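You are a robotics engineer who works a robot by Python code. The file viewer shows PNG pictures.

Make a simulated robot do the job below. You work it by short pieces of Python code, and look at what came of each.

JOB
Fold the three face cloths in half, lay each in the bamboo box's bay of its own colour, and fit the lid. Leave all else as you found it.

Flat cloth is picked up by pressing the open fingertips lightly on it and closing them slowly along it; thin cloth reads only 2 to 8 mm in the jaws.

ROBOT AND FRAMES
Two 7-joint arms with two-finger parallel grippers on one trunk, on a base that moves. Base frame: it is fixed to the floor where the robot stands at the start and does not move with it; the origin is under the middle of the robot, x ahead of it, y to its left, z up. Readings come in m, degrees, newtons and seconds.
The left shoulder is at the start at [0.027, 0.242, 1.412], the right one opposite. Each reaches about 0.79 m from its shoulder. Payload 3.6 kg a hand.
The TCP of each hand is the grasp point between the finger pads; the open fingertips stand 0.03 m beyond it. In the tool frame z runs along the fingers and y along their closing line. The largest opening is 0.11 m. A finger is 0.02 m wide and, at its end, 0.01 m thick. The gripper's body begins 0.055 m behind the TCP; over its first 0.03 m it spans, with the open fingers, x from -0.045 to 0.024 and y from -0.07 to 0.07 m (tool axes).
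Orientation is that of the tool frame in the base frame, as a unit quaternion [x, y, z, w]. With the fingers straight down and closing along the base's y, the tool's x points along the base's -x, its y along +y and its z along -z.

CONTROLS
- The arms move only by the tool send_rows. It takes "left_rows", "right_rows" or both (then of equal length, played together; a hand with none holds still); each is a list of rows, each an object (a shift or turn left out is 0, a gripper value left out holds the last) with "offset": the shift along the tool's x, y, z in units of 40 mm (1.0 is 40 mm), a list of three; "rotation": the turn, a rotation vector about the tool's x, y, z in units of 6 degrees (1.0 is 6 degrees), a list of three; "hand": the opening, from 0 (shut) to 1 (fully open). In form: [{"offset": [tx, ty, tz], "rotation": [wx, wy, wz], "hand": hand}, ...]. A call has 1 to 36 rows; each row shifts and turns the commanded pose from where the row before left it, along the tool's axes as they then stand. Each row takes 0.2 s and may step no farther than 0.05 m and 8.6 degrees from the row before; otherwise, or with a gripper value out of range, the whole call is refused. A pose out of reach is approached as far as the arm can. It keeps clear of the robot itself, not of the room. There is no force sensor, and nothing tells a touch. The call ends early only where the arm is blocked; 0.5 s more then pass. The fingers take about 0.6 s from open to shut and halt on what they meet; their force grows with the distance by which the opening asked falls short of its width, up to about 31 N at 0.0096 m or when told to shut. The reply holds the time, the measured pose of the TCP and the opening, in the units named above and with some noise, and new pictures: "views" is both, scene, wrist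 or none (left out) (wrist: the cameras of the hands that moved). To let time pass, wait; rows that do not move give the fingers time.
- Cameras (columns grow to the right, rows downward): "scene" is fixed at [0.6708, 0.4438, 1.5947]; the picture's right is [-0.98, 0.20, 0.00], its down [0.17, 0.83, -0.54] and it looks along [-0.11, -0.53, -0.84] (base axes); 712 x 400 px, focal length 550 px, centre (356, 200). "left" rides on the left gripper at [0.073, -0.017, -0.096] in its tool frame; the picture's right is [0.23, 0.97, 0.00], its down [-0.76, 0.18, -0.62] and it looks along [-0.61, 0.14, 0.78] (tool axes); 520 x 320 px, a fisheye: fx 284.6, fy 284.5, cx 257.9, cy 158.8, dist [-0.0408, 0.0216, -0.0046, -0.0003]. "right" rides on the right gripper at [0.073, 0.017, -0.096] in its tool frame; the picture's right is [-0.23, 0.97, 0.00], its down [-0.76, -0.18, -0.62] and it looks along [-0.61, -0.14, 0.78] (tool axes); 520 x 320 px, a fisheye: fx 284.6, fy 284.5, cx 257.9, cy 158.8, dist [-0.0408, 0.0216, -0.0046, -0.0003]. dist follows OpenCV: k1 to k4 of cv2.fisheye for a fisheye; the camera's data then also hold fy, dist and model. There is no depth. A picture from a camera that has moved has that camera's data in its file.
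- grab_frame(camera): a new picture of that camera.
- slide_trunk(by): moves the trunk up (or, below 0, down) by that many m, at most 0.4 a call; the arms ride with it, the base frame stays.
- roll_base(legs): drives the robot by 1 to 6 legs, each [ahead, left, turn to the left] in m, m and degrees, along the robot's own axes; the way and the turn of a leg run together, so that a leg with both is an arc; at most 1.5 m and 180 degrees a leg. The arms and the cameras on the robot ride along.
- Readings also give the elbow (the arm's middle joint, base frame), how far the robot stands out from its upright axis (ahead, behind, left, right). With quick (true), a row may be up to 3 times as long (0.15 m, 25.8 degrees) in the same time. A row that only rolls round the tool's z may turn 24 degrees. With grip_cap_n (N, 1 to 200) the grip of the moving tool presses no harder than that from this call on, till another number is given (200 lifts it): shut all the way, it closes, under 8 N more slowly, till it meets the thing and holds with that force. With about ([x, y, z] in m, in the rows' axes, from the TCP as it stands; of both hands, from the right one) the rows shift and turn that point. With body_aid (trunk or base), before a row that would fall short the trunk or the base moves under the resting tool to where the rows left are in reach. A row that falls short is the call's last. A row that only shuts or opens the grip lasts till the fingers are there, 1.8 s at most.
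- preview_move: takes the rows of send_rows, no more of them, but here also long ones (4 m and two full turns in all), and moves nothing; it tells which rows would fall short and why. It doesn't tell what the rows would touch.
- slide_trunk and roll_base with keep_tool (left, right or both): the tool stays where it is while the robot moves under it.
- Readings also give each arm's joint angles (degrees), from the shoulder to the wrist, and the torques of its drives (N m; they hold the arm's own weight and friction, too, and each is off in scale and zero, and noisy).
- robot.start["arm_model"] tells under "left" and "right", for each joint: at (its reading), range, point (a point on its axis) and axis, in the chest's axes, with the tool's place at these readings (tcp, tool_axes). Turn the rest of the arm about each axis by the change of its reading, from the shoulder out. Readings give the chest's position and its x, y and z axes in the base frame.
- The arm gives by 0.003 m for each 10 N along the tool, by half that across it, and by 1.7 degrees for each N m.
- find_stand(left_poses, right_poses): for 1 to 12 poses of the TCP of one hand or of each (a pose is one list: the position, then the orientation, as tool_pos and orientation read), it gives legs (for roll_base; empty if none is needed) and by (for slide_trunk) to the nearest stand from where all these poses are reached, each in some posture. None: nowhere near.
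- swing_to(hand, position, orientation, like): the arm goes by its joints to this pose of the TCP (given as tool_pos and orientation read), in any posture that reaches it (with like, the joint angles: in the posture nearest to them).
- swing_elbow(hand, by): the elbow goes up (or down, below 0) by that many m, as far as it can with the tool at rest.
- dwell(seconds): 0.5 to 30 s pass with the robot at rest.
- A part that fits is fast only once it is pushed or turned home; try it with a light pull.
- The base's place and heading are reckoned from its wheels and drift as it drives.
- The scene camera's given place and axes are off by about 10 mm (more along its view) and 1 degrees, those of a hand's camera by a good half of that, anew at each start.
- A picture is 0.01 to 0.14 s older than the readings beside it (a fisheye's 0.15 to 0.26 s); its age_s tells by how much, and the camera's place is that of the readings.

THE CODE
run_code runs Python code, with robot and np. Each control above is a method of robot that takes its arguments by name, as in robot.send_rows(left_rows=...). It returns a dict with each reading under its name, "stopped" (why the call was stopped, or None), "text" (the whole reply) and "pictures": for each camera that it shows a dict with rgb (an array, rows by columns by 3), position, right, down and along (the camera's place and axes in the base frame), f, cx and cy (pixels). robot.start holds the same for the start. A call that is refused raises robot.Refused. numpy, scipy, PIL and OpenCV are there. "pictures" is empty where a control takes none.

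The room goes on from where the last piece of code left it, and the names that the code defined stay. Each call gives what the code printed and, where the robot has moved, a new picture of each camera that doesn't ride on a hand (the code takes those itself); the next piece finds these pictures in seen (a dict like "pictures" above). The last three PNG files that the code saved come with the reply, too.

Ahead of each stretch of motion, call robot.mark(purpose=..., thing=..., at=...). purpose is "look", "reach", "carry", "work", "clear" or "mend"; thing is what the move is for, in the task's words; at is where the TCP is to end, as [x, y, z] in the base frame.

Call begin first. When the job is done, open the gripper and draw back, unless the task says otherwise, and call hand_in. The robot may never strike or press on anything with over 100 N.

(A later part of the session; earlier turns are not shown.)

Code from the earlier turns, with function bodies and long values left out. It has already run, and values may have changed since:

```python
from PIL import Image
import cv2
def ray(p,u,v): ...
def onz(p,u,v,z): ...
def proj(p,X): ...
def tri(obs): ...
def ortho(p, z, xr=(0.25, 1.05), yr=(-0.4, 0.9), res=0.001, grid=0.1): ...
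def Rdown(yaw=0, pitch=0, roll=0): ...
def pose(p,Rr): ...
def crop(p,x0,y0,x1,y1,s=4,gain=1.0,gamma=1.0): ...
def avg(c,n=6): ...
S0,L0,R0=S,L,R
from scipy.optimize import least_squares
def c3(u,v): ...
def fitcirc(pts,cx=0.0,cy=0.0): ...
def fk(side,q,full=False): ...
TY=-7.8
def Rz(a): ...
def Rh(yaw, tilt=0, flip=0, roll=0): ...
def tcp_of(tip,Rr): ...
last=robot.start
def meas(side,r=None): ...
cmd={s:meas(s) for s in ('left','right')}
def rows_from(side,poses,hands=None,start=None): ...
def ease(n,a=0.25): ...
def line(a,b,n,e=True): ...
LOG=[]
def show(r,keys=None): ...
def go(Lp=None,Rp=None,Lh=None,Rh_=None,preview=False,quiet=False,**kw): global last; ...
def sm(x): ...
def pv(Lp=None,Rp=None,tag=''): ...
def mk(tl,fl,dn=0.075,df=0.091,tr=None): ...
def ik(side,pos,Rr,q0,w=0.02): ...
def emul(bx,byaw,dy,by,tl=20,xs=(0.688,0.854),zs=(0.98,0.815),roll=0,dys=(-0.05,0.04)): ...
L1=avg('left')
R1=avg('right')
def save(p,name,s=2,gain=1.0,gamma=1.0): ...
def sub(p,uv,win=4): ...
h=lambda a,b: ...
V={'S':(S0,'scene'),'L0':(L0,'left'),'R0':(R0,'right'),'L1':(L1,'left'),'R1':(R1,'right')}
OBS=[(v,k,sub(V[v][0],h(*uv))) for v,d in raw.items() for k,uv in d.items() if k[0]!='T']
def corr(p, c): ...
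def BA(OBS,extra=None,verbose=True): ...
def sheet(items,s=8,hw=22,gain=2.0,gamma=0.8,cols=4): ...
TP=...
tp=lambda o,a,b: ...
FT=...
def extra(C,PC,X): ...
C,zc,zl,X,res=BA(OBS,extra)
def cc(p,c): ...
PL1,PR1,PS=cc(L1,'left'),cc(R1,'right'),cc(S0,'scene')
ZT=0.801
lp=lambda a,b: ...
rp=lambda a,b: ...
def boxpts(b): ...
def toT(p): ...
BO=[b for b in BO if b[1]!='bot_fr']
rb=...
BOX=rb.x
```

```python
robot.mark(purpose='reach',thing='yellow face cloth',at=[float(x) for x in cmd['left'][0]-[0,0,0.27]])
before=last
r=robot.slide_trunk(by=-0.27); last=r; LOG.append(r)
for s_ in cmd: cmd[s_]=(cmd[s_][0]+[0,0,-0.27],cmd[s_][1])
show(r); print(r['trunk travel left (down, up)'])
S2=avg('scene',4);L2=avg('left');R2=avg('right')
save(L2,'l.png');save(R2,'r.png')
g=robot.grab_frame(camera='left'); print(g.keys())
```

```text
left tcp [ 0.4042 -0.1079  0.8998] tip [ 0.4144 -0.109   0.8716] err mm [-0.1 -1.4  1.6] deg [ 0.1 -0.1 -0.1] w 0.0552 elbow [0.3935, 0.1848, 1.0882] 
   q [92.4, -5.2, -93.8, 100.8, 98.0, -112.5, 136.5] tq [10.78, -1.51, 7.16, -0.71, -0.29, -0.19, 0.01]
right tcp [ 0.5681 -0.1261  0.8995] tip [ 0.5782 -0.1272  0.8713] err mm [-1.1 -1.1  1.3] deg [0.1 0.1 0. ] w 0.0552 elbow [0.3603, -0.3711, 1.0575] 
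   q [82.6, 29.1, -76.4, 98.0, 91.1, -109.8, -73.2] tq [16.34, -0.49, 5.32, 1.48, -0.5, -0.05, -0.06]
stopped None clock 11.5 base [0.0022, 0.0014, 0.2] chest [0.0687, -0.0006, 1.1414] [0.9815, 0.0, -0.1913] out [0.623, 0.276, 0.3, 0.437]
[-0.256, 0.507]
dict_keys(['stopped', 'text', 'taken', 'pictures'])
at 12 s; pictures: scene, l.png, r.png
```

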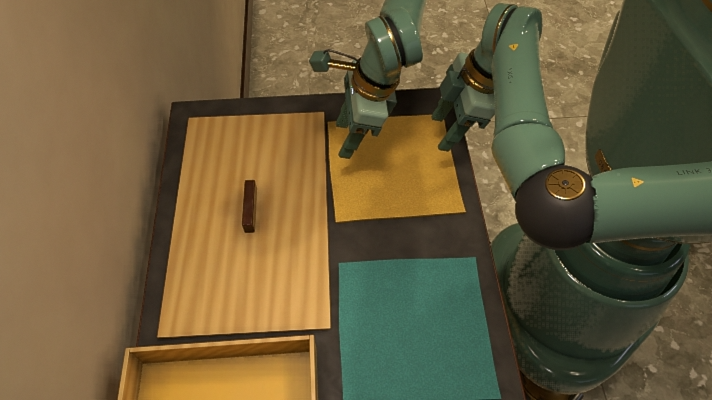

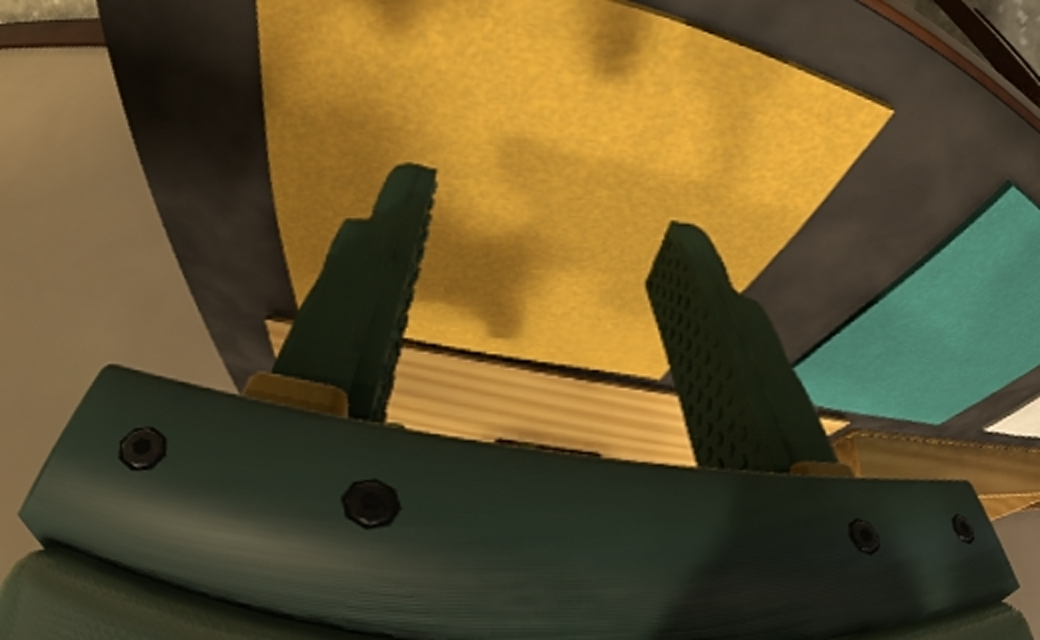

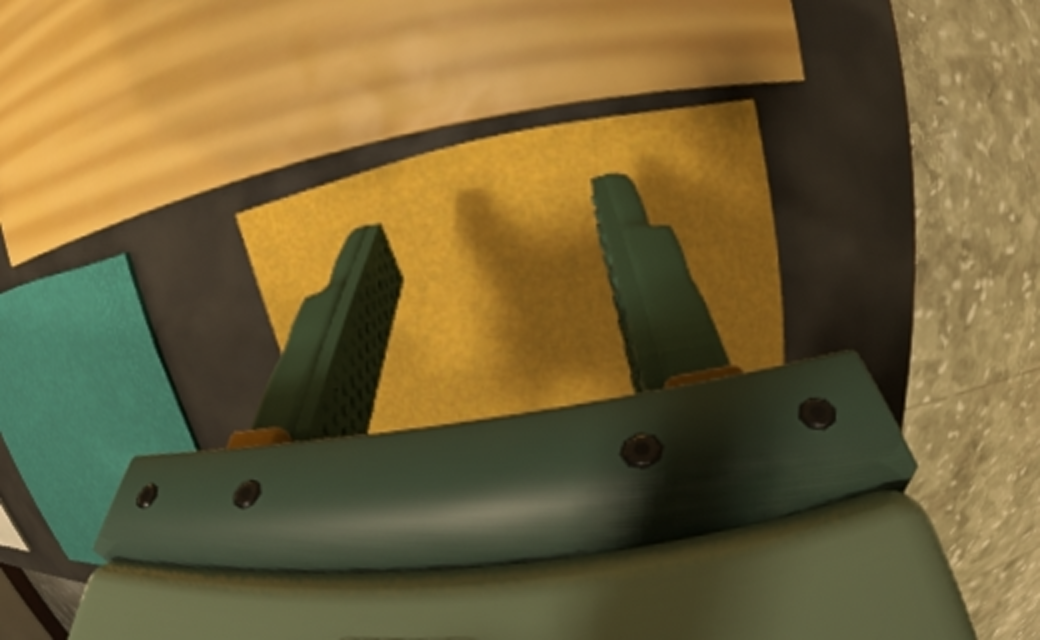

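```python
V['L2']=(L2,'left');V['R2']=(R2,'right')
raw2={'L2':dict(ynl=(894,110),tnr=(1010,184),tfl=(940,424),wfr=(984,431)),
'R2':dict(yfl=(236,214),yfr=(754,99),lnr=(804,80),lnl=(11,266),tfr=(126,254))}
OBS+=[(v,k,sub(V[v][0],h(*uv))) for v,d in raw2.items() for k,uv in d.items()]
C,zc,zl,X,res=BA(OBS,extra)
print((res.fun[:2*len(OBS)]*0.6).round(1)[-18:])
PS2=cc(S2,'scene'); items=[]
for s_ in('left','right'):
    p_,R_=meas(s_); w=0.0552
    for sg in(-1,1):
        pts=proj(PS2,p_+R_.apply([[0.01,sg*w/2,0.03],[-0.01,sg*w/2,0.03],[0.01,sg*(w/2+0.01),0.03],[-0.01,sg*(w/2+0.01),0.03]]))
        items.append((PS2,pts.mean(0),pts))
Image.fromarray(sheet(items,s=10,hw=17,gain=1.5)).save('a.png')
Image.fromarray(np.hstack([ortho(cc(L2,'left'),zc,(0.35,0.65),(-0.27,0.05),0.0005,0.05),ortho(cc(R2,'right'),zc,(0.35,0.65),(-0.27,0.05),0.0005,0.05)])).save('b.png')
```

```text
cost 32.36700379986755 rms px 0.3974871565591118 zc 0.8032063414549011 0.0009327964026771142 zl 0.8061005086074243
scene [-0.6  7.3 -2.1] [ 0.02 -0.14 -0.37]
left [-6.5  1.8 13.1] [ 0.21  0.23 -0.08]
right [ 4.4  0.8 -3. ] [-0.65  0.48 -0.21]
lfl [0.906  0.1341 0.8061] [2.  1.9 1.6]
lfr [ 0.8461 -0.2844  0.8061] [1.8 2.9 1.6]
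lnl [0.655  0.1701 0.8061] [0.9 1.1 1.3]
lnr [ 0.5947 -0.2495  0.8062] [0.6 0.8 1.5]
tfl [0.6566 0.2824 0.8034] [1.5 1.7 1.1]
tfr [0.6237 0.0663 0.8031] [0.7 0.8 1. ]
tnl [0.4399 0.3146 0.8031] [0.9 1.1 1.1]
tnr [0.4069 0.0989 0.8036] [0.7 0.6 1. ]
wfl [0.6895 0.5878 0.8032] [2.2 3.4 1.2]
wfr [0.6678 0.3683 0.8031] [1.7 2.1 1.1]
wnl [0.4704 0.6088 0.8031] [1.5 3.  1.2]
wnr [0.4485 0.3895 0.8031] [1.1 1.6 1.2]
yfl [ 0.6151 -0.009   0.8033] [0.6 0.8 1.1]
yfr [ 0.5917 -0.2263  0.8033] [0.6 0.8 1.1]
ynl [0.3969 0.0143 0.8032] [0.6 0.5 1. ]
ynr [ 0.3726 -0.2044  0.8029] [0.8 0.6 1.2]
[ 0.2 -0.9 -0.  -0.4  0.2 -0.3 -0.3 -0.   0.  -0.1  0.5  0.1  0.3 -0.  -0.1 -0.   0.2  0.3]
at 12 s; pictures: a.png, b.png
```

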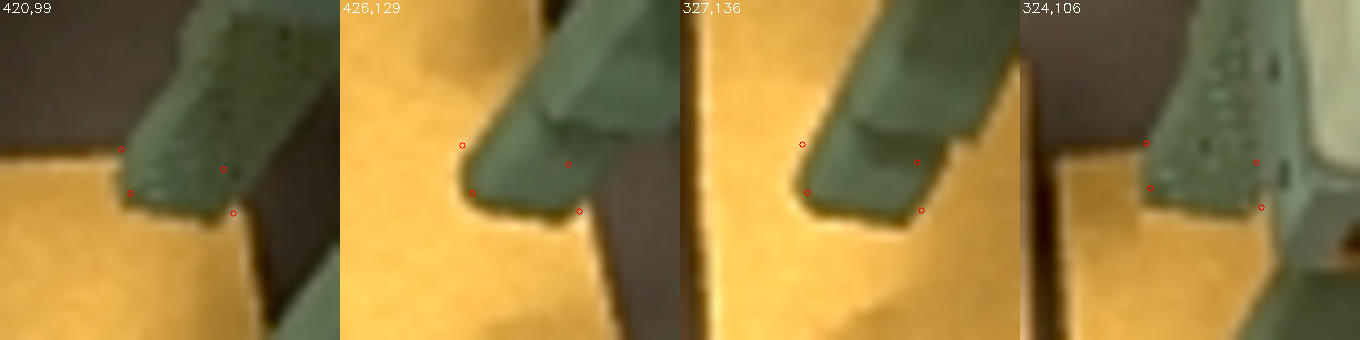

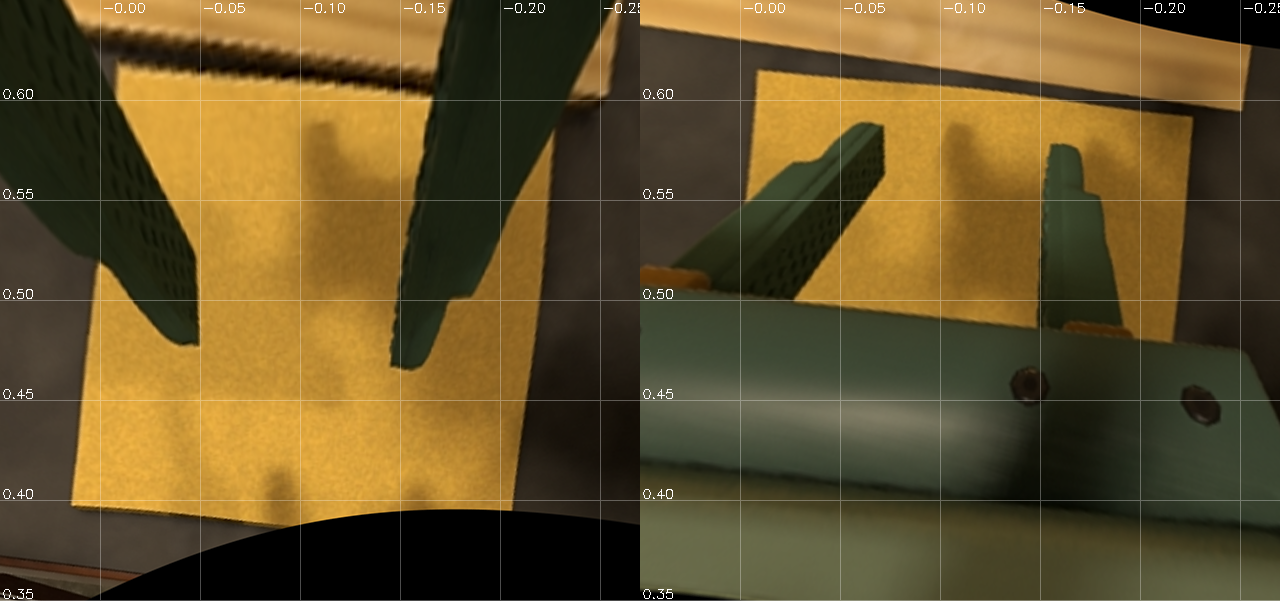

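```python
def clothframe(c,X=None):
    X=X or globals()['X']
    c0=np.mean([X[c+k] for k in('nr','nl','fr','fl')],0); d=(X[c+'fl']+X[c+'fr']-X[c+'nl']-X[c+'nr']); e=(X[c+'fl']-X[c+'fr']+X[c+'nl']-X[c+'nr'])
    return c0[:2],(np.degrees(np.arctan2(d[1],d[0]))+np.degrees(np.arctan2(-e[0],e[1])))/2
TILT=15; DN,DF=0.078,0.086
def pair(c,yaw,z,roll=0,tilt=None,dz=(0,0)):
    tilt=TILT if tilt is None else tilt
    u=Rz(yaw).apply([1,0,0])[:2]; RL=Rh(yaw,tilt,0,roll); RR=Rh(yaw,tilt,180,roll)
    return (tcp_of([*(c-DN*u),z+dz[0]],RL),RL),(tcp_of([*(c+DF*u),z+dz[1]],RR),RR)
def force(side,r,r0):
    # rough force on the TCP from the change of drive torques
    q=np.array(r[side+'_joint angles']); CR_=np.array(r['chest axes']).T
    J=np.array([(fk(side,q+np.eye(7)[i]*0.01)[0]-fk(side,q)[0])/np.radians(0.01) for i in range(7)])@CR_.T
    d=np.array(r[side+'_joint torques'])-np.array(r0[side+'_joint torques'])
    return -np.linalg.lstsq(J,d,rcond=None)[0], -(J[:,2]@d)/(J[:,2]@J[:,2])
cy,yawc=clothframe('y'); print(cy,yawc)
for s_ in cmd: cmd[s_]=(cmd[s_][0]+[-0.0005,-0.0007,0.001],cmd[s_][1])
a,b=pair(cy,yawc,0.811)
robot.mark(purpose='reach',thing='yellow face cloth',at=[float(x) for x in pair(cy,yawc,0.804)[0][0]])
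n=6; hs=list(np.linspace(0.5,0.455,n))
r0=go(line(cmd['left'],a,n),line(cmd['right'],b,n),[0.455]*n,[0.455]*n)
a,b=pair(cy,yawc,0.804)
r1=go(line(cmd['left'],a,2),line(cmd['right'],b,2))
for s_ in cmd: print(force(s_,r1,r0))
L3=avg('left',3);R3=avg('right',3);save(L3,'l.png');save(R3,'r.png')
```

```text
[ 0.4941 -0.1064] -6.071428273072538
left tcp [ 0.4101 -0.0972  0.8403] tip [ 0.4179 -0.0979  0.8113] err mm [1.3 0.1 0.3] deg [ 0.2 -0.2 -0. ] w 0.05 elbow [0.3864, 0.1924, 1.0486] 
   q [84.8, -3.4, -96.3, 96.0, 92.1, -106.9, 129.4] tq [11.29, -3.22, 6.96, 0.14, -0.25, -0.1, 0.08]
right tcp [ 0.5725 -0.1134  0.8387] tip [ 0.5803 -0.1141  0.8097] err mm [ 0.6  1.2 -1.3] deg [ 0.2 -0.1 -0. ] w 0.05 elbow [0.3563, -0.351, 1.0248] 
   q [77.2, 25.2, -77.0, 89.1, 87.2, -103.7, -80.1] tq [17.13, 0.8, 4.96, 2.73, -0.39, -0.07, 0.05]
stopped None clock 13.2 base [0.0022, 0.0014, 0.2] chest [0.0688, -0.0005, 1.1413] [0.9815, 0.0, -0.1915] out [0.639, 0.276, 0.298, 0.419]
left tcp [ 0.4099 -0.0977  0.8337] tip [ 0.4177 -0.0984  0.8047] err mm [ 1.1 -0.4  0.7] deg [ 0.2 -0.1 -0. ] w 0.05 elbow [0.3822, 0.1924, 1.0442] 
   q [84.1, -3.4, -96.4, 95.2, 91.5, -106.3, 128.5] tq [9.93, -3.09, 5.76, 0.09, 0.14, 0.03, -0.02]
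right tcp [ 0.5729 -0.1142  0.834 ] tip [ 0.5807 -0.1149  0.805 ] err mm [1.  0.4 1. ] deg [ 0.2 -0.2 -0. ] w 0.0501 elbow [0.3599, -0.3487, 1.0249] 
   q [76.5, 25.1, -77.1, 88.7, 86.2, -102.9, -80.5] tq [15.33, 0.61, 4.07, 1.69, -0.15, -0.13, 0.05]
stopped None clock 14.0 base [0.0022, 0.0014, 0.2] chest [0.0682, -0.0005, 1.1415] [0.9816, 0.0, -0.1907] out [0.638, 0.276, 0.298, 0.418]
(array([ 0.9255, -0.3082,  3.4261]), np.float64(3.9091766012219504))
(array([-2.6786, -1.1772,  5.2909]), np.float64(3.6368878057558676))
at 14 s; pictures: scene, l.png, r.png
```

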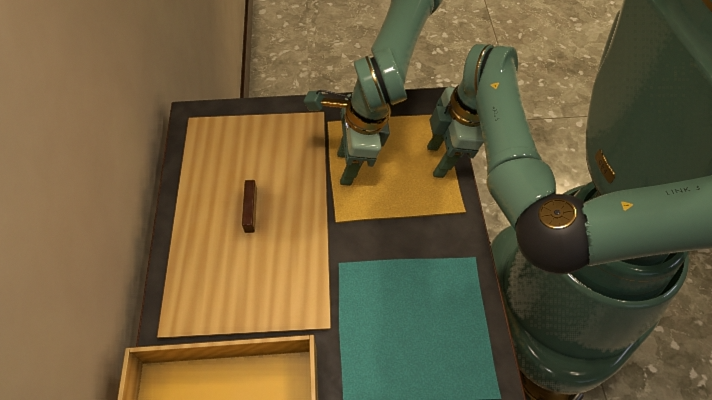

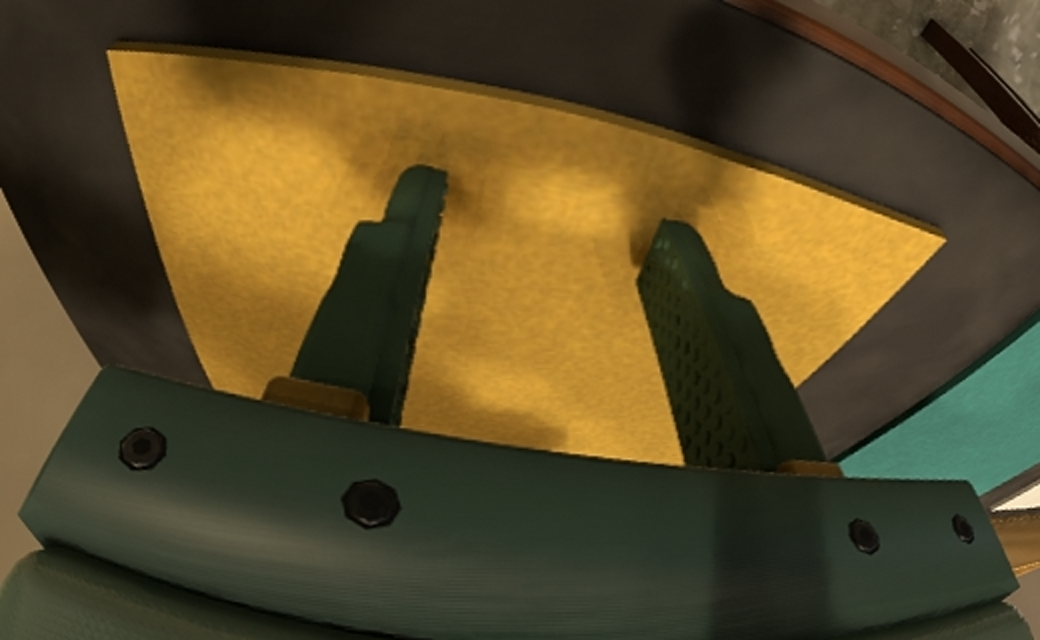

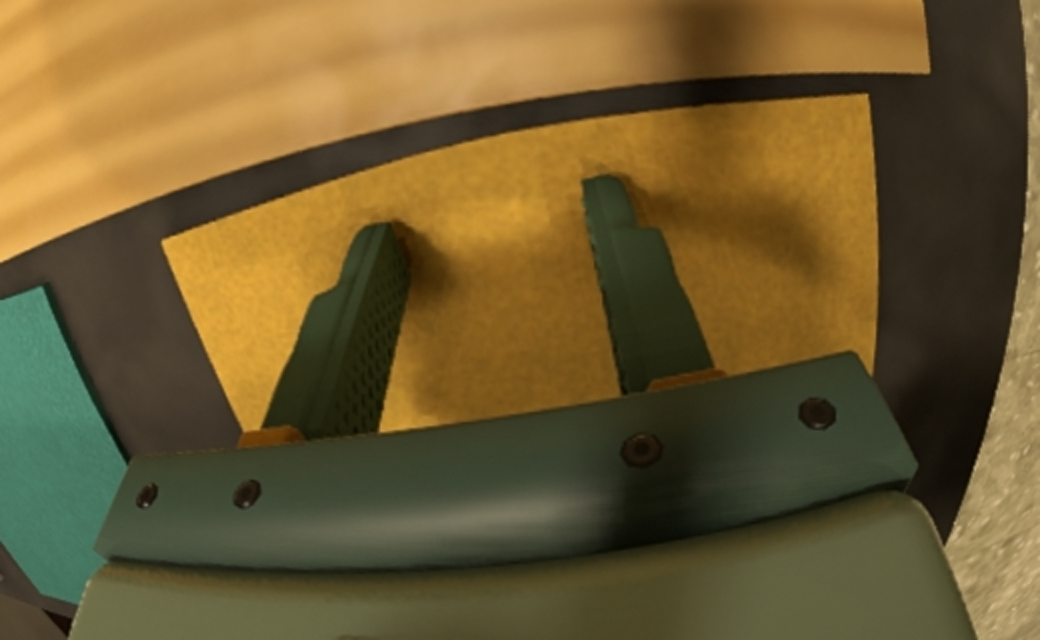

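```python
def mid_off(p,c,uv1,uv2,side):
    q=cc(p,c); A=onz(q,*sub(p,h(*uv1)),zc); B=onz(q,*sub(p,h(*uv2)),zc); pt,R_=meas(side); tip=pt+0.03*R_.apply([0,0,1])
    print(A,B,np.linalg.norm(A-B),Rz(-yawc).apply((A+B)/2-tip))
mid_off(L3,'left',(107,50),(946,238),'left'); mid_off(R3,'right',(162,241),(869,94),'right')
robot.mark(purpose='work',thing='yellow face cloth',at=[float(x) for x in cmd['left'][0]])
n=12; hs=list(np.linspace(0.455,0,n+1)[1:])+[0]
r2=go([cmd['left']]*(n+1),[cmd['right']]*(n+1),hs,hs)
for s_ in cmd: print(force(s_,r2,r0))
def look(n=2):
    global Lc,Rc
    Lc=avg('left',n);Rc=avg('right',n);save(Lc,'l.png');save(Rc,'r.png')
look()
```

```text
[ 0.3744 -0.2025  0.8032] [0.3968 0.0166 0.8032] 0.220297362684645 [-0.0325  0.002  -0.0015]
[ 0.6154 -0.0097  0.8032] [ 0.5921 -0.2269  0.8032] 0.218484242477554 [ 0.0233 -0.001  -0.0018]
left tcp [ 0.4097 -0.0979  0.8337] tip [ 0.4173 -0.0987  0.8047] err mm [ 0.9 -0.6  0.7] deg [-0.   0.2  0.1] w 0.0054 elbow [0.3824, 0.1965, 1.0442] 
   q [84.0, -3.3, -96.3, 95.3, 91.4, -106.0, 128.3] tq [10.04, -2.76, 5.64, 0.31, 0.07, 0.08, 0.03]
right tcp [ 0.5729 -0.1143  0.8341] tip [ 0.5807 -0.1151  0.8051] err mm [1.  0.3 1.1] deg [ 0.1 -0.1 -0.3] w 0.0083 elbow [0.3599, -0.3487, 1.0249] 
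   q [76.6, 25.0, -77.1, 88.6, 86.4, -103.1, -80.4] tq [15.63, 0.25, 4.47, 1.91, -0.4, -0.03, 0.0]
stopped None clock 23.5 base [0.0022, 0.0014, 0.2] chest [0.0682, -0.0005, 1.1414] [0.9816, 0.0, -0.1909] out [0.638, 0.276, 0.298, 0.418]
(array([ 1.4215, -1.5632,  2.7026]), np.float64(3.9696625464645945))
(array([-3.4214, -1.973 ,  4.9196]), np.float64(2.707985251613251))
at 24 s; pictures: scene, l.png, r.png
```

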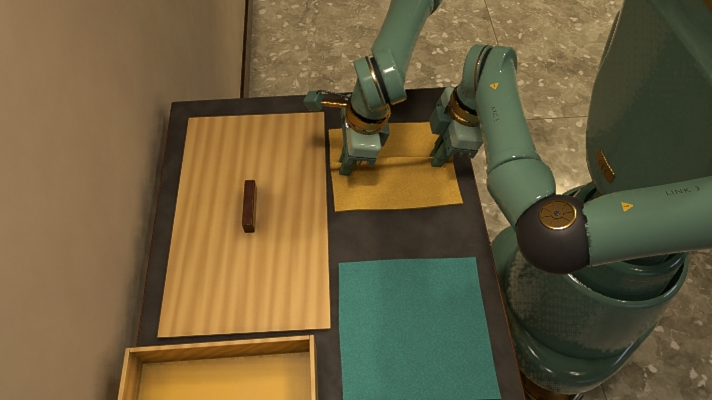

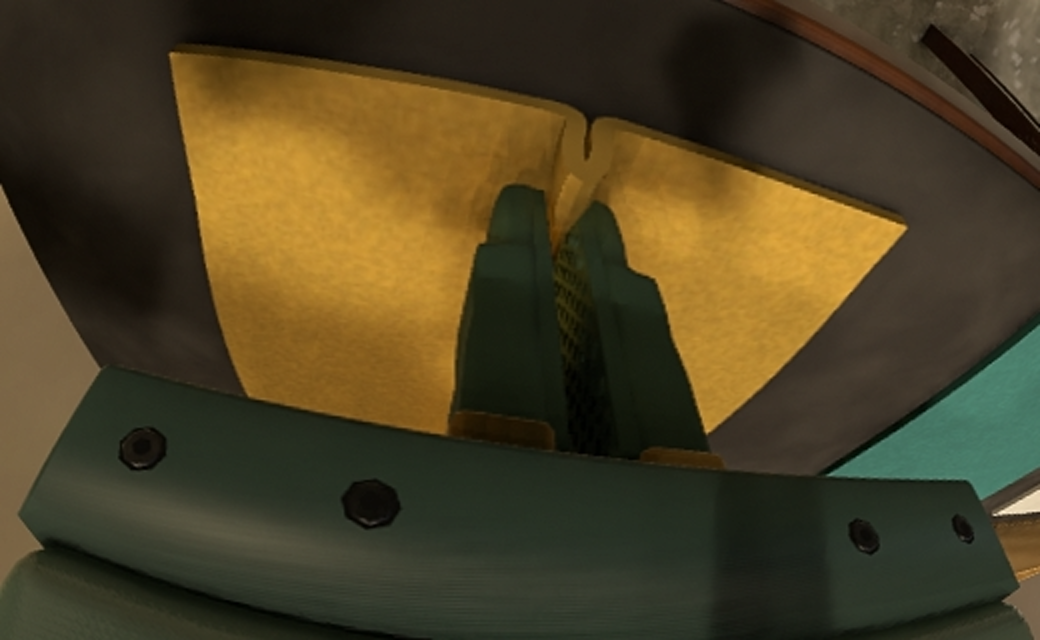

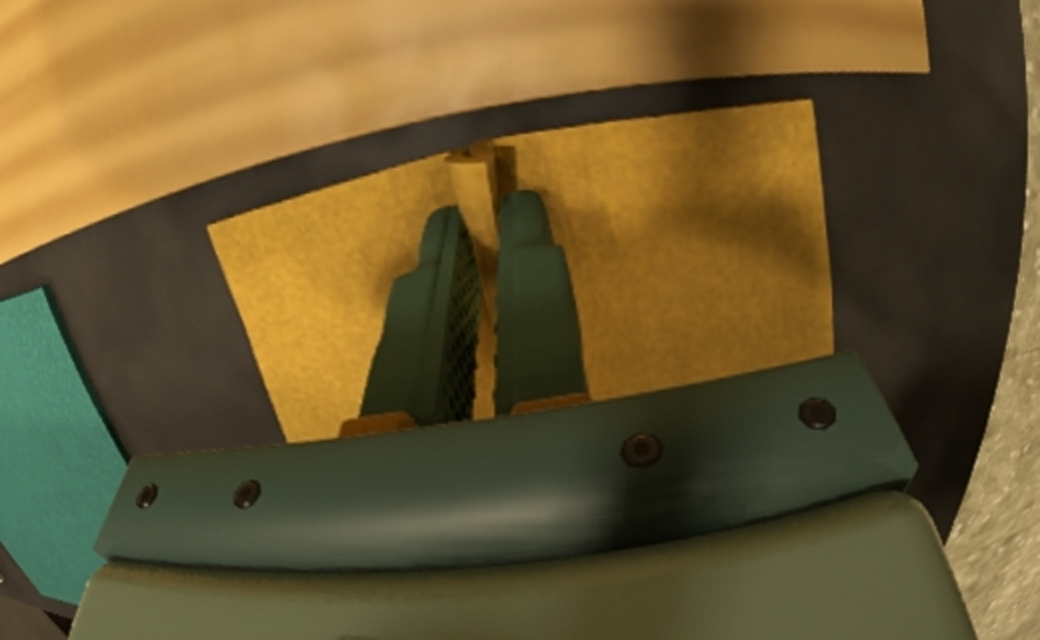

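```python
Image.fromarray(ortho(cc(avg('scene',3),'scene'),zc,(0.35,0.65),(-0.27,0.05),0.0005,0.05)).save('a.png')
a,b=pair(cy,yawc,0.975)
robot.mark(purpose='work',thing='yellow face cloth',at=[float(x) for x in a[0]])
n=12
Lp,Rp=line(cmd['left'],a,n),line(cmd['right'],b,n)
r=go(Lp,Rp,preview=True)
if 'every row' in r['text']:
    r=go(Lp,Rp); look()
    Sc=avg('scene',3); Image.fromarray(crop(Sc,280,0,560,240,4,1.2,0.8)).save('a.png')
```

```text
every row is in reach
left tcp [ 0.4085 -0.097   1.0051] tip [ 0.4161 -0.0979  0.9761] err mm [-0.3  0.3  1.1] deg [-0.1  0.3  0. ] w 0.0052 elbow [0.3983, 0.1954, 1.1707] 
   q [105.9, -3.3, -85.6, 99.1, 119.8, -116.3, 134.6] tq [11.45, 0.46, 7.27, -1.92, -0.14, -0.08, 0.07]
right tcp [ 0.571  -0.1146  1.0039] tip [ 0.5787 -0.1154  0.9749] err mm [-0.9  0.  -0.1] deg [ 0.   0.  -0.2] w 0.0081 elbow [0.3797, -0.3536, 1.1294] 
   q [96.8, 26.3, -75.7, 92.7, 113.7, -120.5, -69.4] tq [17.8, 0.43, 5.6, 0.51, -0.32, -0.14, 0.02]
stopped None clock 27.0 base [0.0022, 0.0014, 0.2] chest [0.0682, -0.0003, 1.144] [0.9819, 0.0, -0.1895] out [0.638, 0.276, 0.298, 0.424]
at 27 s; pictures: scene, l.png, r.png, a.png
```

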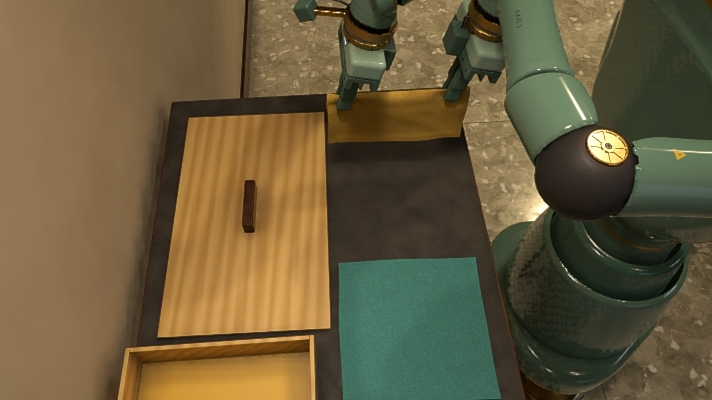

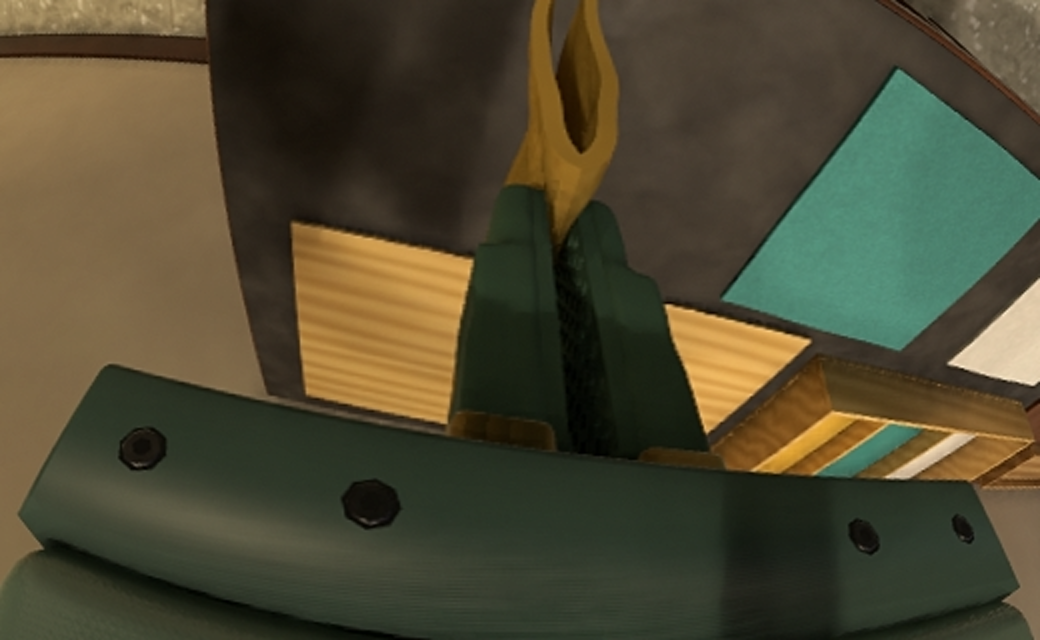

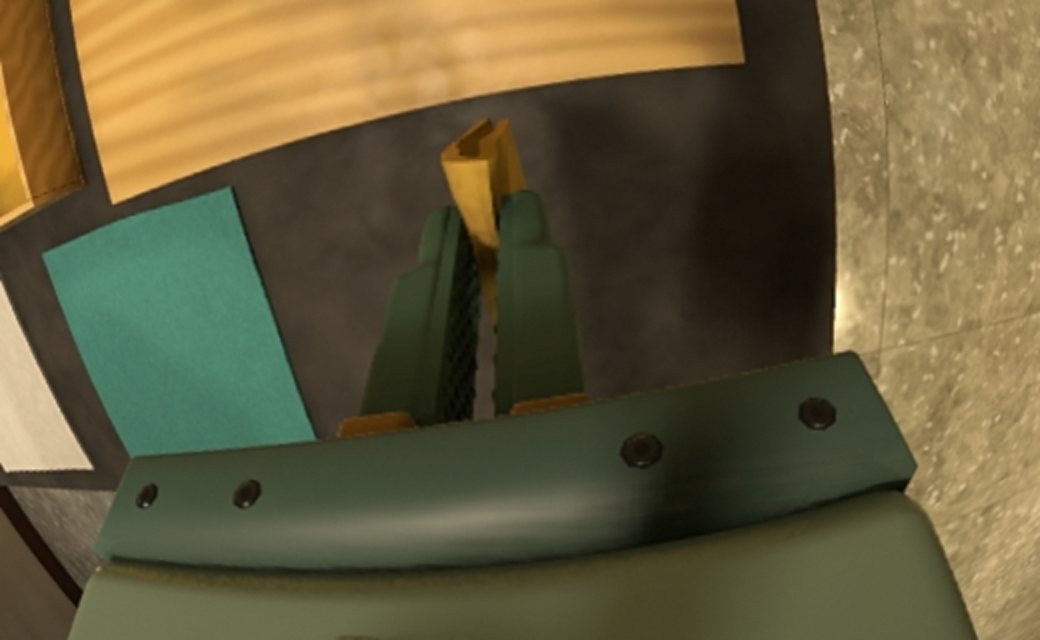

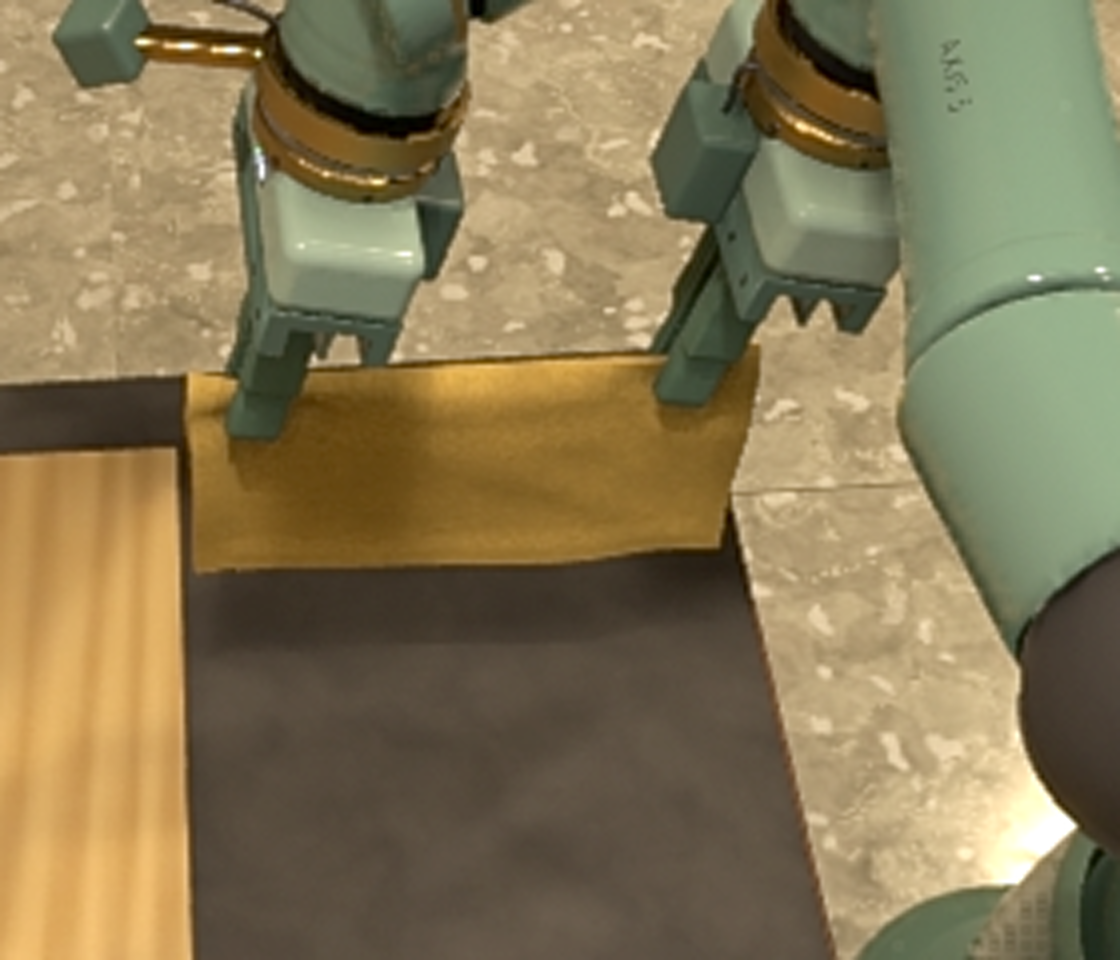

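```python
PSc=cc(Sc,'scene'); nrm=Rz(yawc).apply([0,1,0])
def onplane(p,uv,p0,n):
    o,d=ray(p,*uv); return o+d*((p0-o)@n)/(d@n)
for nm,(a_,b_),off in [('bot far',(195,572),0.005),('bot near',(720,547),0.005),('bot mid',(450,565),0.005),('top far',(186,374),0),('top near',(759,346),0)]:
    Q=onplane(PSc,(280+a_/4-0.5,b_/4-0.5),np.array([*cy,0])+nrm*off,nrm); print(nm,Q,Rz(-yawc).apply(Q-[*cy,0]))
def baypt(B,i,dy=0):   # i: -1 yellow, 0 teal, 1 white; returns the bay's centre moved dy to the left
    return np.array(B[:2])+Rz(B[2]).apply([0,i*0.138+dy,0])[:2]
ZF=0.805
def laypath(B,i,sg,zf=ZF,roll=15):
    # sg=+1: free edges at the right, crease laid to the left
    key=np.array([(0.013,0.092),(0.017,0.085),(0.025,0.079),(0.034,0.072),(0.044,0.064),(0.054,0.055),(0.064,0.046),(0.073,0.037),(0.081,0.029),(0.087,0.023),(0.092,0.018),(0.094,0.016)])
    out=[]
    for k,(y_,z_) in enumerate(key):
        out.append(pair(baypt(B,i,sg*(y_-0.066)),B[2],zf+z_,-sg*roll*sm((k+0.5)/len(key)*1.1) if k else 0))
    return [o[0] for o in out],[o[1] for o in out]
def emul2(bx,by_,i,sg,dz=0):
    sh=Rz(TY).apply([bx,by_,0])-[*last['robot x, y, heading'][:2],0]+[0,0,dz]
    B=np.array(BOX[:3]); B[:2]-=sh[:2]
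    Lp,Rp=laypath(B,i,sg,ZF-dz)
    a,b=pair(baypt(B,i,sg*(0.013-0.066)),B[2],0.975-dz)
    Lp=line(cmd['left'],a,8)+line(a,Lp[0],3)+Lp; Rp=line(cmd['right'],b,8)+line(b,Rp[0],3)+Rp
    pv(Lp,Rp,f'bx {bx} by {by_} bay {i} dz {dz}')
for bx in (0.10,0.13,0.15):
    for by_ in (0.38,0.42,0.46): emul2(bx,by_,-1,1)
```

```text
bot far [ 0.6058 -0.1132  0.8828] [0.1118 0.005  0.8828]
bot near [ 0.3871 -0.09    0.8748] [-0.1081  0.005   0.8748]
bot mid [ 0.5005 -0.102   0.8755] [0.0059 0.005  0.8755]
top far [ 0.6037 -0.118   0.9931] [0.1103 0.     0.9931]
top near [ 0.3891 -0.0952  0.9879] [-0.1056  0.      0.9879]
bx 0.1 by 0.38 bay -1 dz 0 : right hand would fall short: row 14, 15, 16, 17, 18, 19, 20, 21, 22 (row 14: the arm is stretched; short by 0.012 m and 1.0 degrees; the last pose is in reach with the trunk moved by -0.15 m; )
bx 0.1 by 0.42 bay -1 dz 0 : left hand would fall short: row 6, 7, 8 (row 6: joint 2 at its end (1 is at the shoulder); short by 0.007 m and 0.0 degrees; the last pose is in reach with the trunk moved by 0.05 m; ) | right hand would fall short: row 15, 16, 17, 18, 19, 20, 21, 22 (row 15: the arm would meet the other arm; short by 0.003 m and 0.0 degrees; the last pose is in 
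bx 0.1 by 0.46 bay -1 dz 0 : left hand would fall short: row 5, 6, 7, 8 (row 5: joint 2 at its end (1 is at the shoulder); short by 0.003 m and 0.0 degrees; the last pose is in reach with the trunk moved by -0.25 m; ) | right hand would fall short: row 18, 19, 20, 21, 22 (row 18: the arm is stretched; short by 0.013 m and 2.0 degrees; the last pose is in reach with the trunk
bx 0.13 by 0.38 bay -1 dz 0 : right hand would fall short: row 18, 19, 20, 21, 22 (row 18: the arm would meet the other arm; short by 0.011 m and 2.0 degrees; the last pose is in reach with the trunk moved by -0.2 m; )
bx 0.13 by 0.42 bay -1 dz 0 : left hand would fall short: row 7, 8 (row 7: joint 2 at its end (1 is at the shoulder); short by 0.01 m and 0.0 degrees; the last pose is in reach with the trunk moved by 0.05 m; ) | right hand would fall short: row 20, 21, 22 (row 20: the arm is stretched; short by 0.005 m and 1.0 degrees; the last pose is in reach with the trunk moved by -0.15 
bx 0.13 by 0.46 bay -1 dz 0 : left hand would fall short: row 6, 7, 8 (row 6: joint 2 at its end (1 is at the shoulder); short by 0.024 m and 0.0 degrees; the last pose is in reach with the trunk moved by 0.05 m; )
bx 0.15 by 0.38 bay -1 dz 0 : right hand would fall short: row 21, 22 (row 21: the arm is stretched; short by 0.01 m and 1.0 degrees; the last pose is in reach with the trunk moved by -0.15 m; )
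bx 0.15 by 0.42 bay -1 dz 0 : left hand would fall short: row 8 (row 8: joint 2 at its end (1 is at the shoulder); short by 0.005 m and 0.0 degrees; another posture of the arm reaches the last pose; )
bx 0.15 by 0.46 bay -1 dz 0 : left hand would fall short: row 6, 7, 8 (row 6: joint 2 at its end (1 is at the shoulder); short by 0.015 m and 0.0 degrees; the last pose is in reach with the trunk moved by 0.05 m; )
at 27 s; pictures: scene
```

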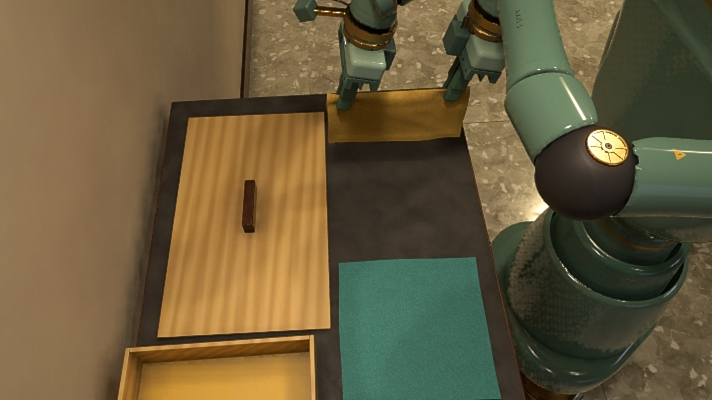

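```python
for uv in [(590,175),(588,150),(590,120),(600,70),(622,10)]:
    o,d=ray(PSc,*uv); # closest approach of the outline ray to the chest axis
    ax=np.array(last['chest axes'][2]); c0=np.array(last['chest position']); n_=np.cross(d,ax); n_/=np.linalg.norm(n_)
    t_=np.linalg.solve(np.array([d,-ax,n_]).T,c0-o); print(uv,o+d*t_[0],abs(t_[2]))
def laypath(B,i,sg,zf=ZF,roll=10,hang=0.094,yend=0.097):
    key=np.array([(0.012,0.097),(0.016,0.090),(0.024,0.084),(0.033,0.077),(0.043,0.069),(0.053,0.060),(0.063,0.051),(0.073,0.041),(0.082,0.031),(0.089,0.023),(0.094,0.018),(0.097,0.015)])
    key[:,1]+=(hang-0.094)*np.linspace(1,0,len(key)); key[:,0]+=(yend-0.097)*np.linspace(0,1,len(key))
    out=[]
    for k,(y_,z_) in enumerate(key):
        out.append(pair(baypt(B,i,sg*(y_-0.066)),B[2],zf+z_,-sg*roll*sm((k+0.5)/len(key)*1.1) if k else 0))
    return [o[0] for o in out],[o[1] for o in out]
for bx in (0.15,0.165,0.18):
    for by_ in (0.36,0.38,0.40): emul2(bx,by_,-1,1)
```

```text
(590, 175) [ 0.0881 -0.08    0.6937] 0.13175600894604284
(588, 150) [ 0.1197 -0.0872  0.7737] 0.14878907597123806
(590, 120) [ 0.147  -0.0915  0.8602] 0.1598053489675443
(600, 70) [ 0.1763 -0.0937  0.9819] 0.1656783791052049
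(622, 10) [ 0.1921 -0.0912  1.0987] 0.15880877706668445
bx 0.15 by 0.36 bay -1 dz 0 : right hand would fall short: row 20, 21, 22 (row 20: the arm is stretched; short by 0.005 m and 0.0 degrees; the last pose is in reach with the trunk moved by -0.15 m; )
bx 0.15 by 0.38 bay -1 dz 0 : right hand would fall short: row 22 (row 22: the arm is stretched; short by 0.005 m and 0.0 degrees; the last pose is in reach with the trunk moved by -0.1 m; )
bx 0.15 by 0.4 bay -1 dz 0 : every row is in reach
bx 0.165 by 0.36 bay -1 dz 0 : every row is in reach
bx 0.165 by 0.38 bay -1 dz 0 : every row is in reach
bx 0.165 by 0.4 bay -1 dz 0 : every row is in reach
bx 0.18 by 0.36 bay -1 dz 0 : every row is in reach
bx 0.18 by 0.38 bay -1 dz 0 : every row is in reach
bx 0.18 by 0.4 bay -1 dz 0 : every row is in reach
at 27 s; pictures: scene
```

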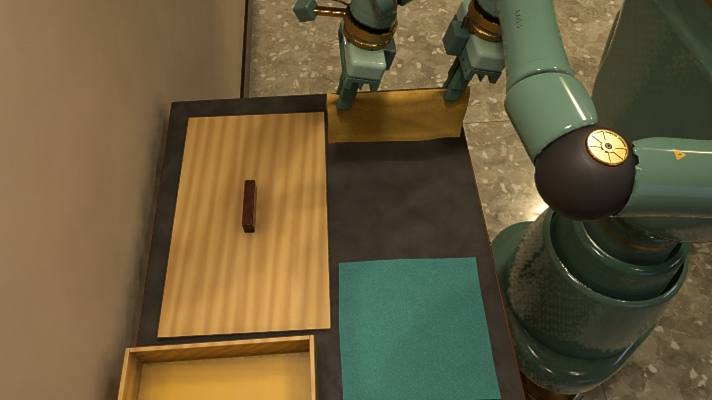

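```python
def roll_to(bx,by_,head=None,purpose='carry',thing='',**kw):
    global last
    x,y,th=last['robot x, y, heading']; tgt=Rz(TY).apply([bx,by_,0]); d=tgt-[x,y,0]
    leg=Rz(-th).apply(d); turn=0 if head is None else head-th
    if not kw: robot.mark(purpose=purpose,thing=thing,at=[float(v) for v in cmd[MAIN][0]+d])
    r=robot.roll_base(legs=[[float(leg[0]),float(leg[1]),float(turn)]],**kw); last=r; LOG.append(r)
    x2,y2,th2=r['robot x, y, heading']
    if not kw:
        for s_ in cmd: cmd[s_]=(Rz(th2-th).apply(cmd[s_][0]-[x,y,0])+[x2,y2,0],Rz(th2-th)*cmd[s_][1])
    show(r); print('base in table frame',toT(np.array([x2,y2])))
    return r
MAIN='left'
r=roll_to(0.165,0.38,thing='yellow face cloth')
look(4); Sc=avg('scene',3)
```

```text
left tcp [0.6225 0.251  1.0046] tip [0.6301 0.2501 0.9756] err mm [1.5 0.8 0.6] deg [-0.2  0.3  0.1] w 0.0052 elbow [0.6103, 0.5449, 1.1677] 
   q [106.0, -3.3, -85.6, 99.1, 119.8, -116.3, 134.6] tq [11.68, -0.15, 7.03, -1.63, -0.12, -0.14, 0.02]
right tcp [0.7855 0.2342 1.0054] tip [0.7932 0.2334 0.9764] err mm [1.4 1.9 1.4] deg [0.1 0.  0. ] w 0.0081 elbow [0.5918, -0.0025, 1.1279] 
   q [96.8, 26.2, -75.7, 92.8, 113.8, -120.5, -69.4] tq [17.32, 0.57, 5.48, 0.47, -0.37, -0.07, -0.01]
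stopped None clock 31.1 base [0.2148, 0.3503, 0.0] chest [0.2818, 0.3483, 1.1438] [0.9819, -0.0009, -0.1893] out [0.637, 0.313, 0.298, 0.424]
base in table frame [0.1653 0.3762]
at 32 s; pictures: scene, l.png, r.png
```

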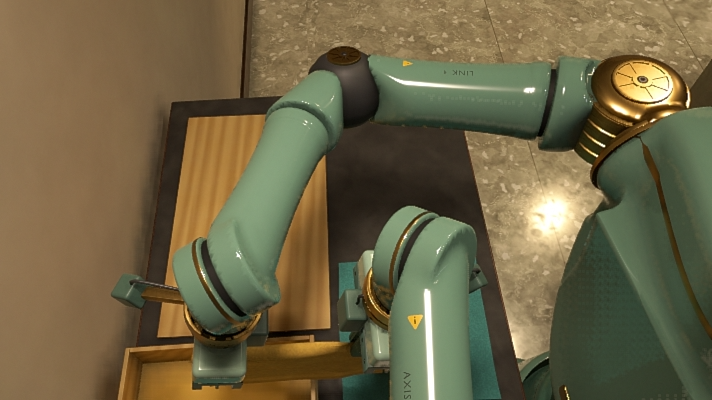

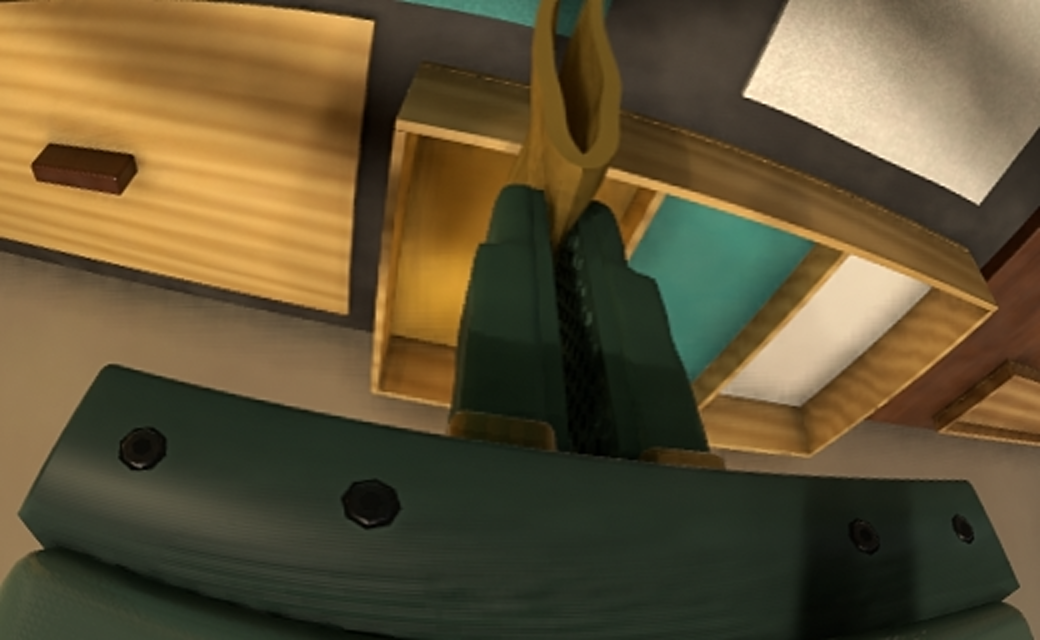

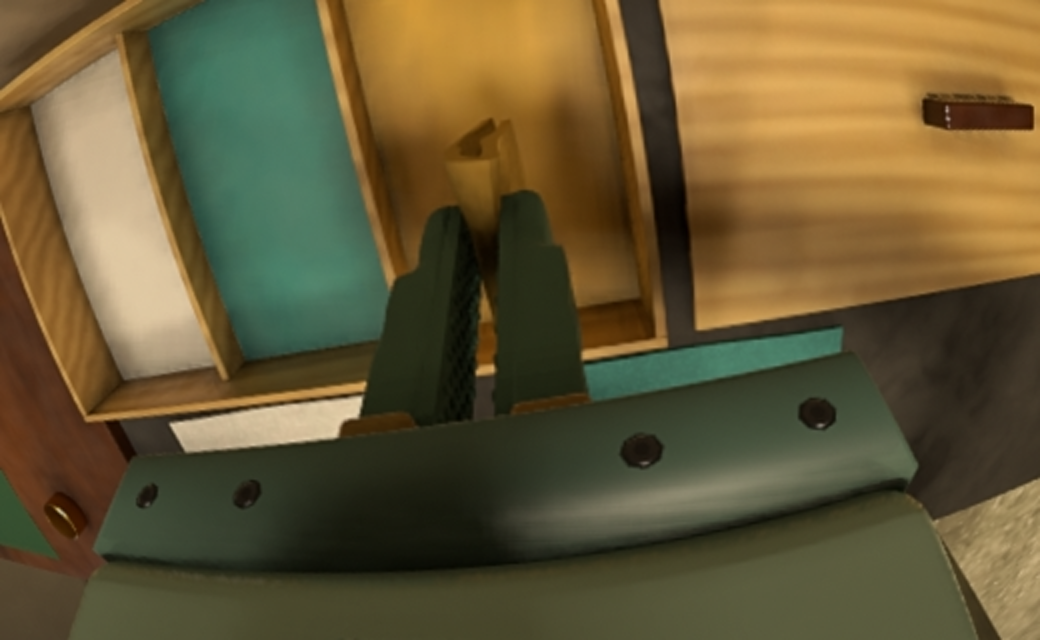

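```python
BOX0=BOX.copy()
def fitbox(obs,free=False,B0=None):
    B0=BOX if B0 is None else B0
    sg=np.array([1,1,100,.002,.002,.002,.003,.002,.002]) if free else np.array([1,1,100]+[1e-5]*6)
    rb=least_squares(lambda b:np.concatenate([proj(p,boxpts(b)[k])[0]-uv for p,k,uv in obs]+[(b-B0)/sg]),B0,x_scale=[.01,.01,1,.01,.01,.01,.01,.01,.01],loss='soft_l1')
    print(rb.x,rb.fun[:2*len(obs)].round(1)); return rb.x
def drawbox(p,B,s=2,col=(255,0,0)):
    im=crop(p,0,0,p['rgb'].shape[1],p['rgb'].shape[0],s).copy(); bp=boxpts(B)
    for a,b in [('rim_nr','rim_nl'),('rim_nl','rim_fl'),('rim_fl','rim_fr'),('rim_fr','rim_nr'),('d1_f','d1_n'),('d2_f','d2_n'),('fl_nr','fl_fr'),('fl_fr','fl_fl'),('fl_fl','fl_nl'),('fl_nl','fl_nr')]:
        uv=proj(p,np.linspace(bp[a],bp[b],40))
        for q in (uv+0.5)*s: cv2.circle(im,(int(q[0]),int(q[1])),1,col,-1)
    return im
L4,R4=Lc,Rc; pl,pr=cc(Lc,'left'),cc(Rc,'right')
oL=[(pl,k,h(*v)) for k,v in dict(rim_nr=(396,120),bot_nr=(422,63),rim_fr=(371,392),rim_fl=(810,457),rim_nl=(998,309),bot_nl=(965,249),fl_fl=(802,407),fl_fr=(391,335)).items()]
oR=[(pr,k,h(*v)) for k,v in dict(rim_nr=(667,347),rim_nl=(84,422),d2_f=(120,35),d2_n=(224,380),fl_nl=(123,380),fl_fl=(32,106),fl_nr=(640,299),fl_d2f=(150,31)).items()]
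print(BOX); fitbox(oL); fitbox(oR); B4=fitbox(oL+oR,True)
Image.fromarray(drawbox(pl,B4,3)).save('l.png');Image.fromarray(drawbox(pr,B4,3)).save('r.png')
```

```text
[ 0.8321  0.385  -7.2218  0.2539  0.4206  0.0583  0.0303  0.004   0.0697]
[ 0.835   0.3828 -6.962   0.2539  0.4206  0.0583  0.0303  0.004   0.0697] [ 0.6  0.3 -0.2  0.3  0.9 -0.6 -1.3 -1.2 -1.8 -1.8  0.2 -0.4 -2.2 -1.2  0.7 -1. ]
[ 0.8336  0.3834 -7.3338  0.2539  0.4206  0.0583  0.0303  0.004   0.0697] [-1.6  0.1  2.7 -0.8  0.9 -0.2  1.9 -0.5  2.  -0.3  1.2 -0.4 -1.2 -0.2 -0.7  1. ]
[ 0.8344  0.3839 -7.2526  0.2537  0.4239  0.0607  0.0325  0.0057  0.0689] [ 0.3  0.3  0.1 -1.  -0.1 -0.  -0.4 -0.1 -0.4  0.1  1.   0.3 -1.4 -0.3 -0.1 -1.  -0.2 -0.   1.  -0.2 -0.3 -0.5  1.2 -0.2  0.5  0.  -0.4  0.2 -0.2
 -0.7 -1.5  0.7]
at 32 s; pictures: l.png, r.png
```

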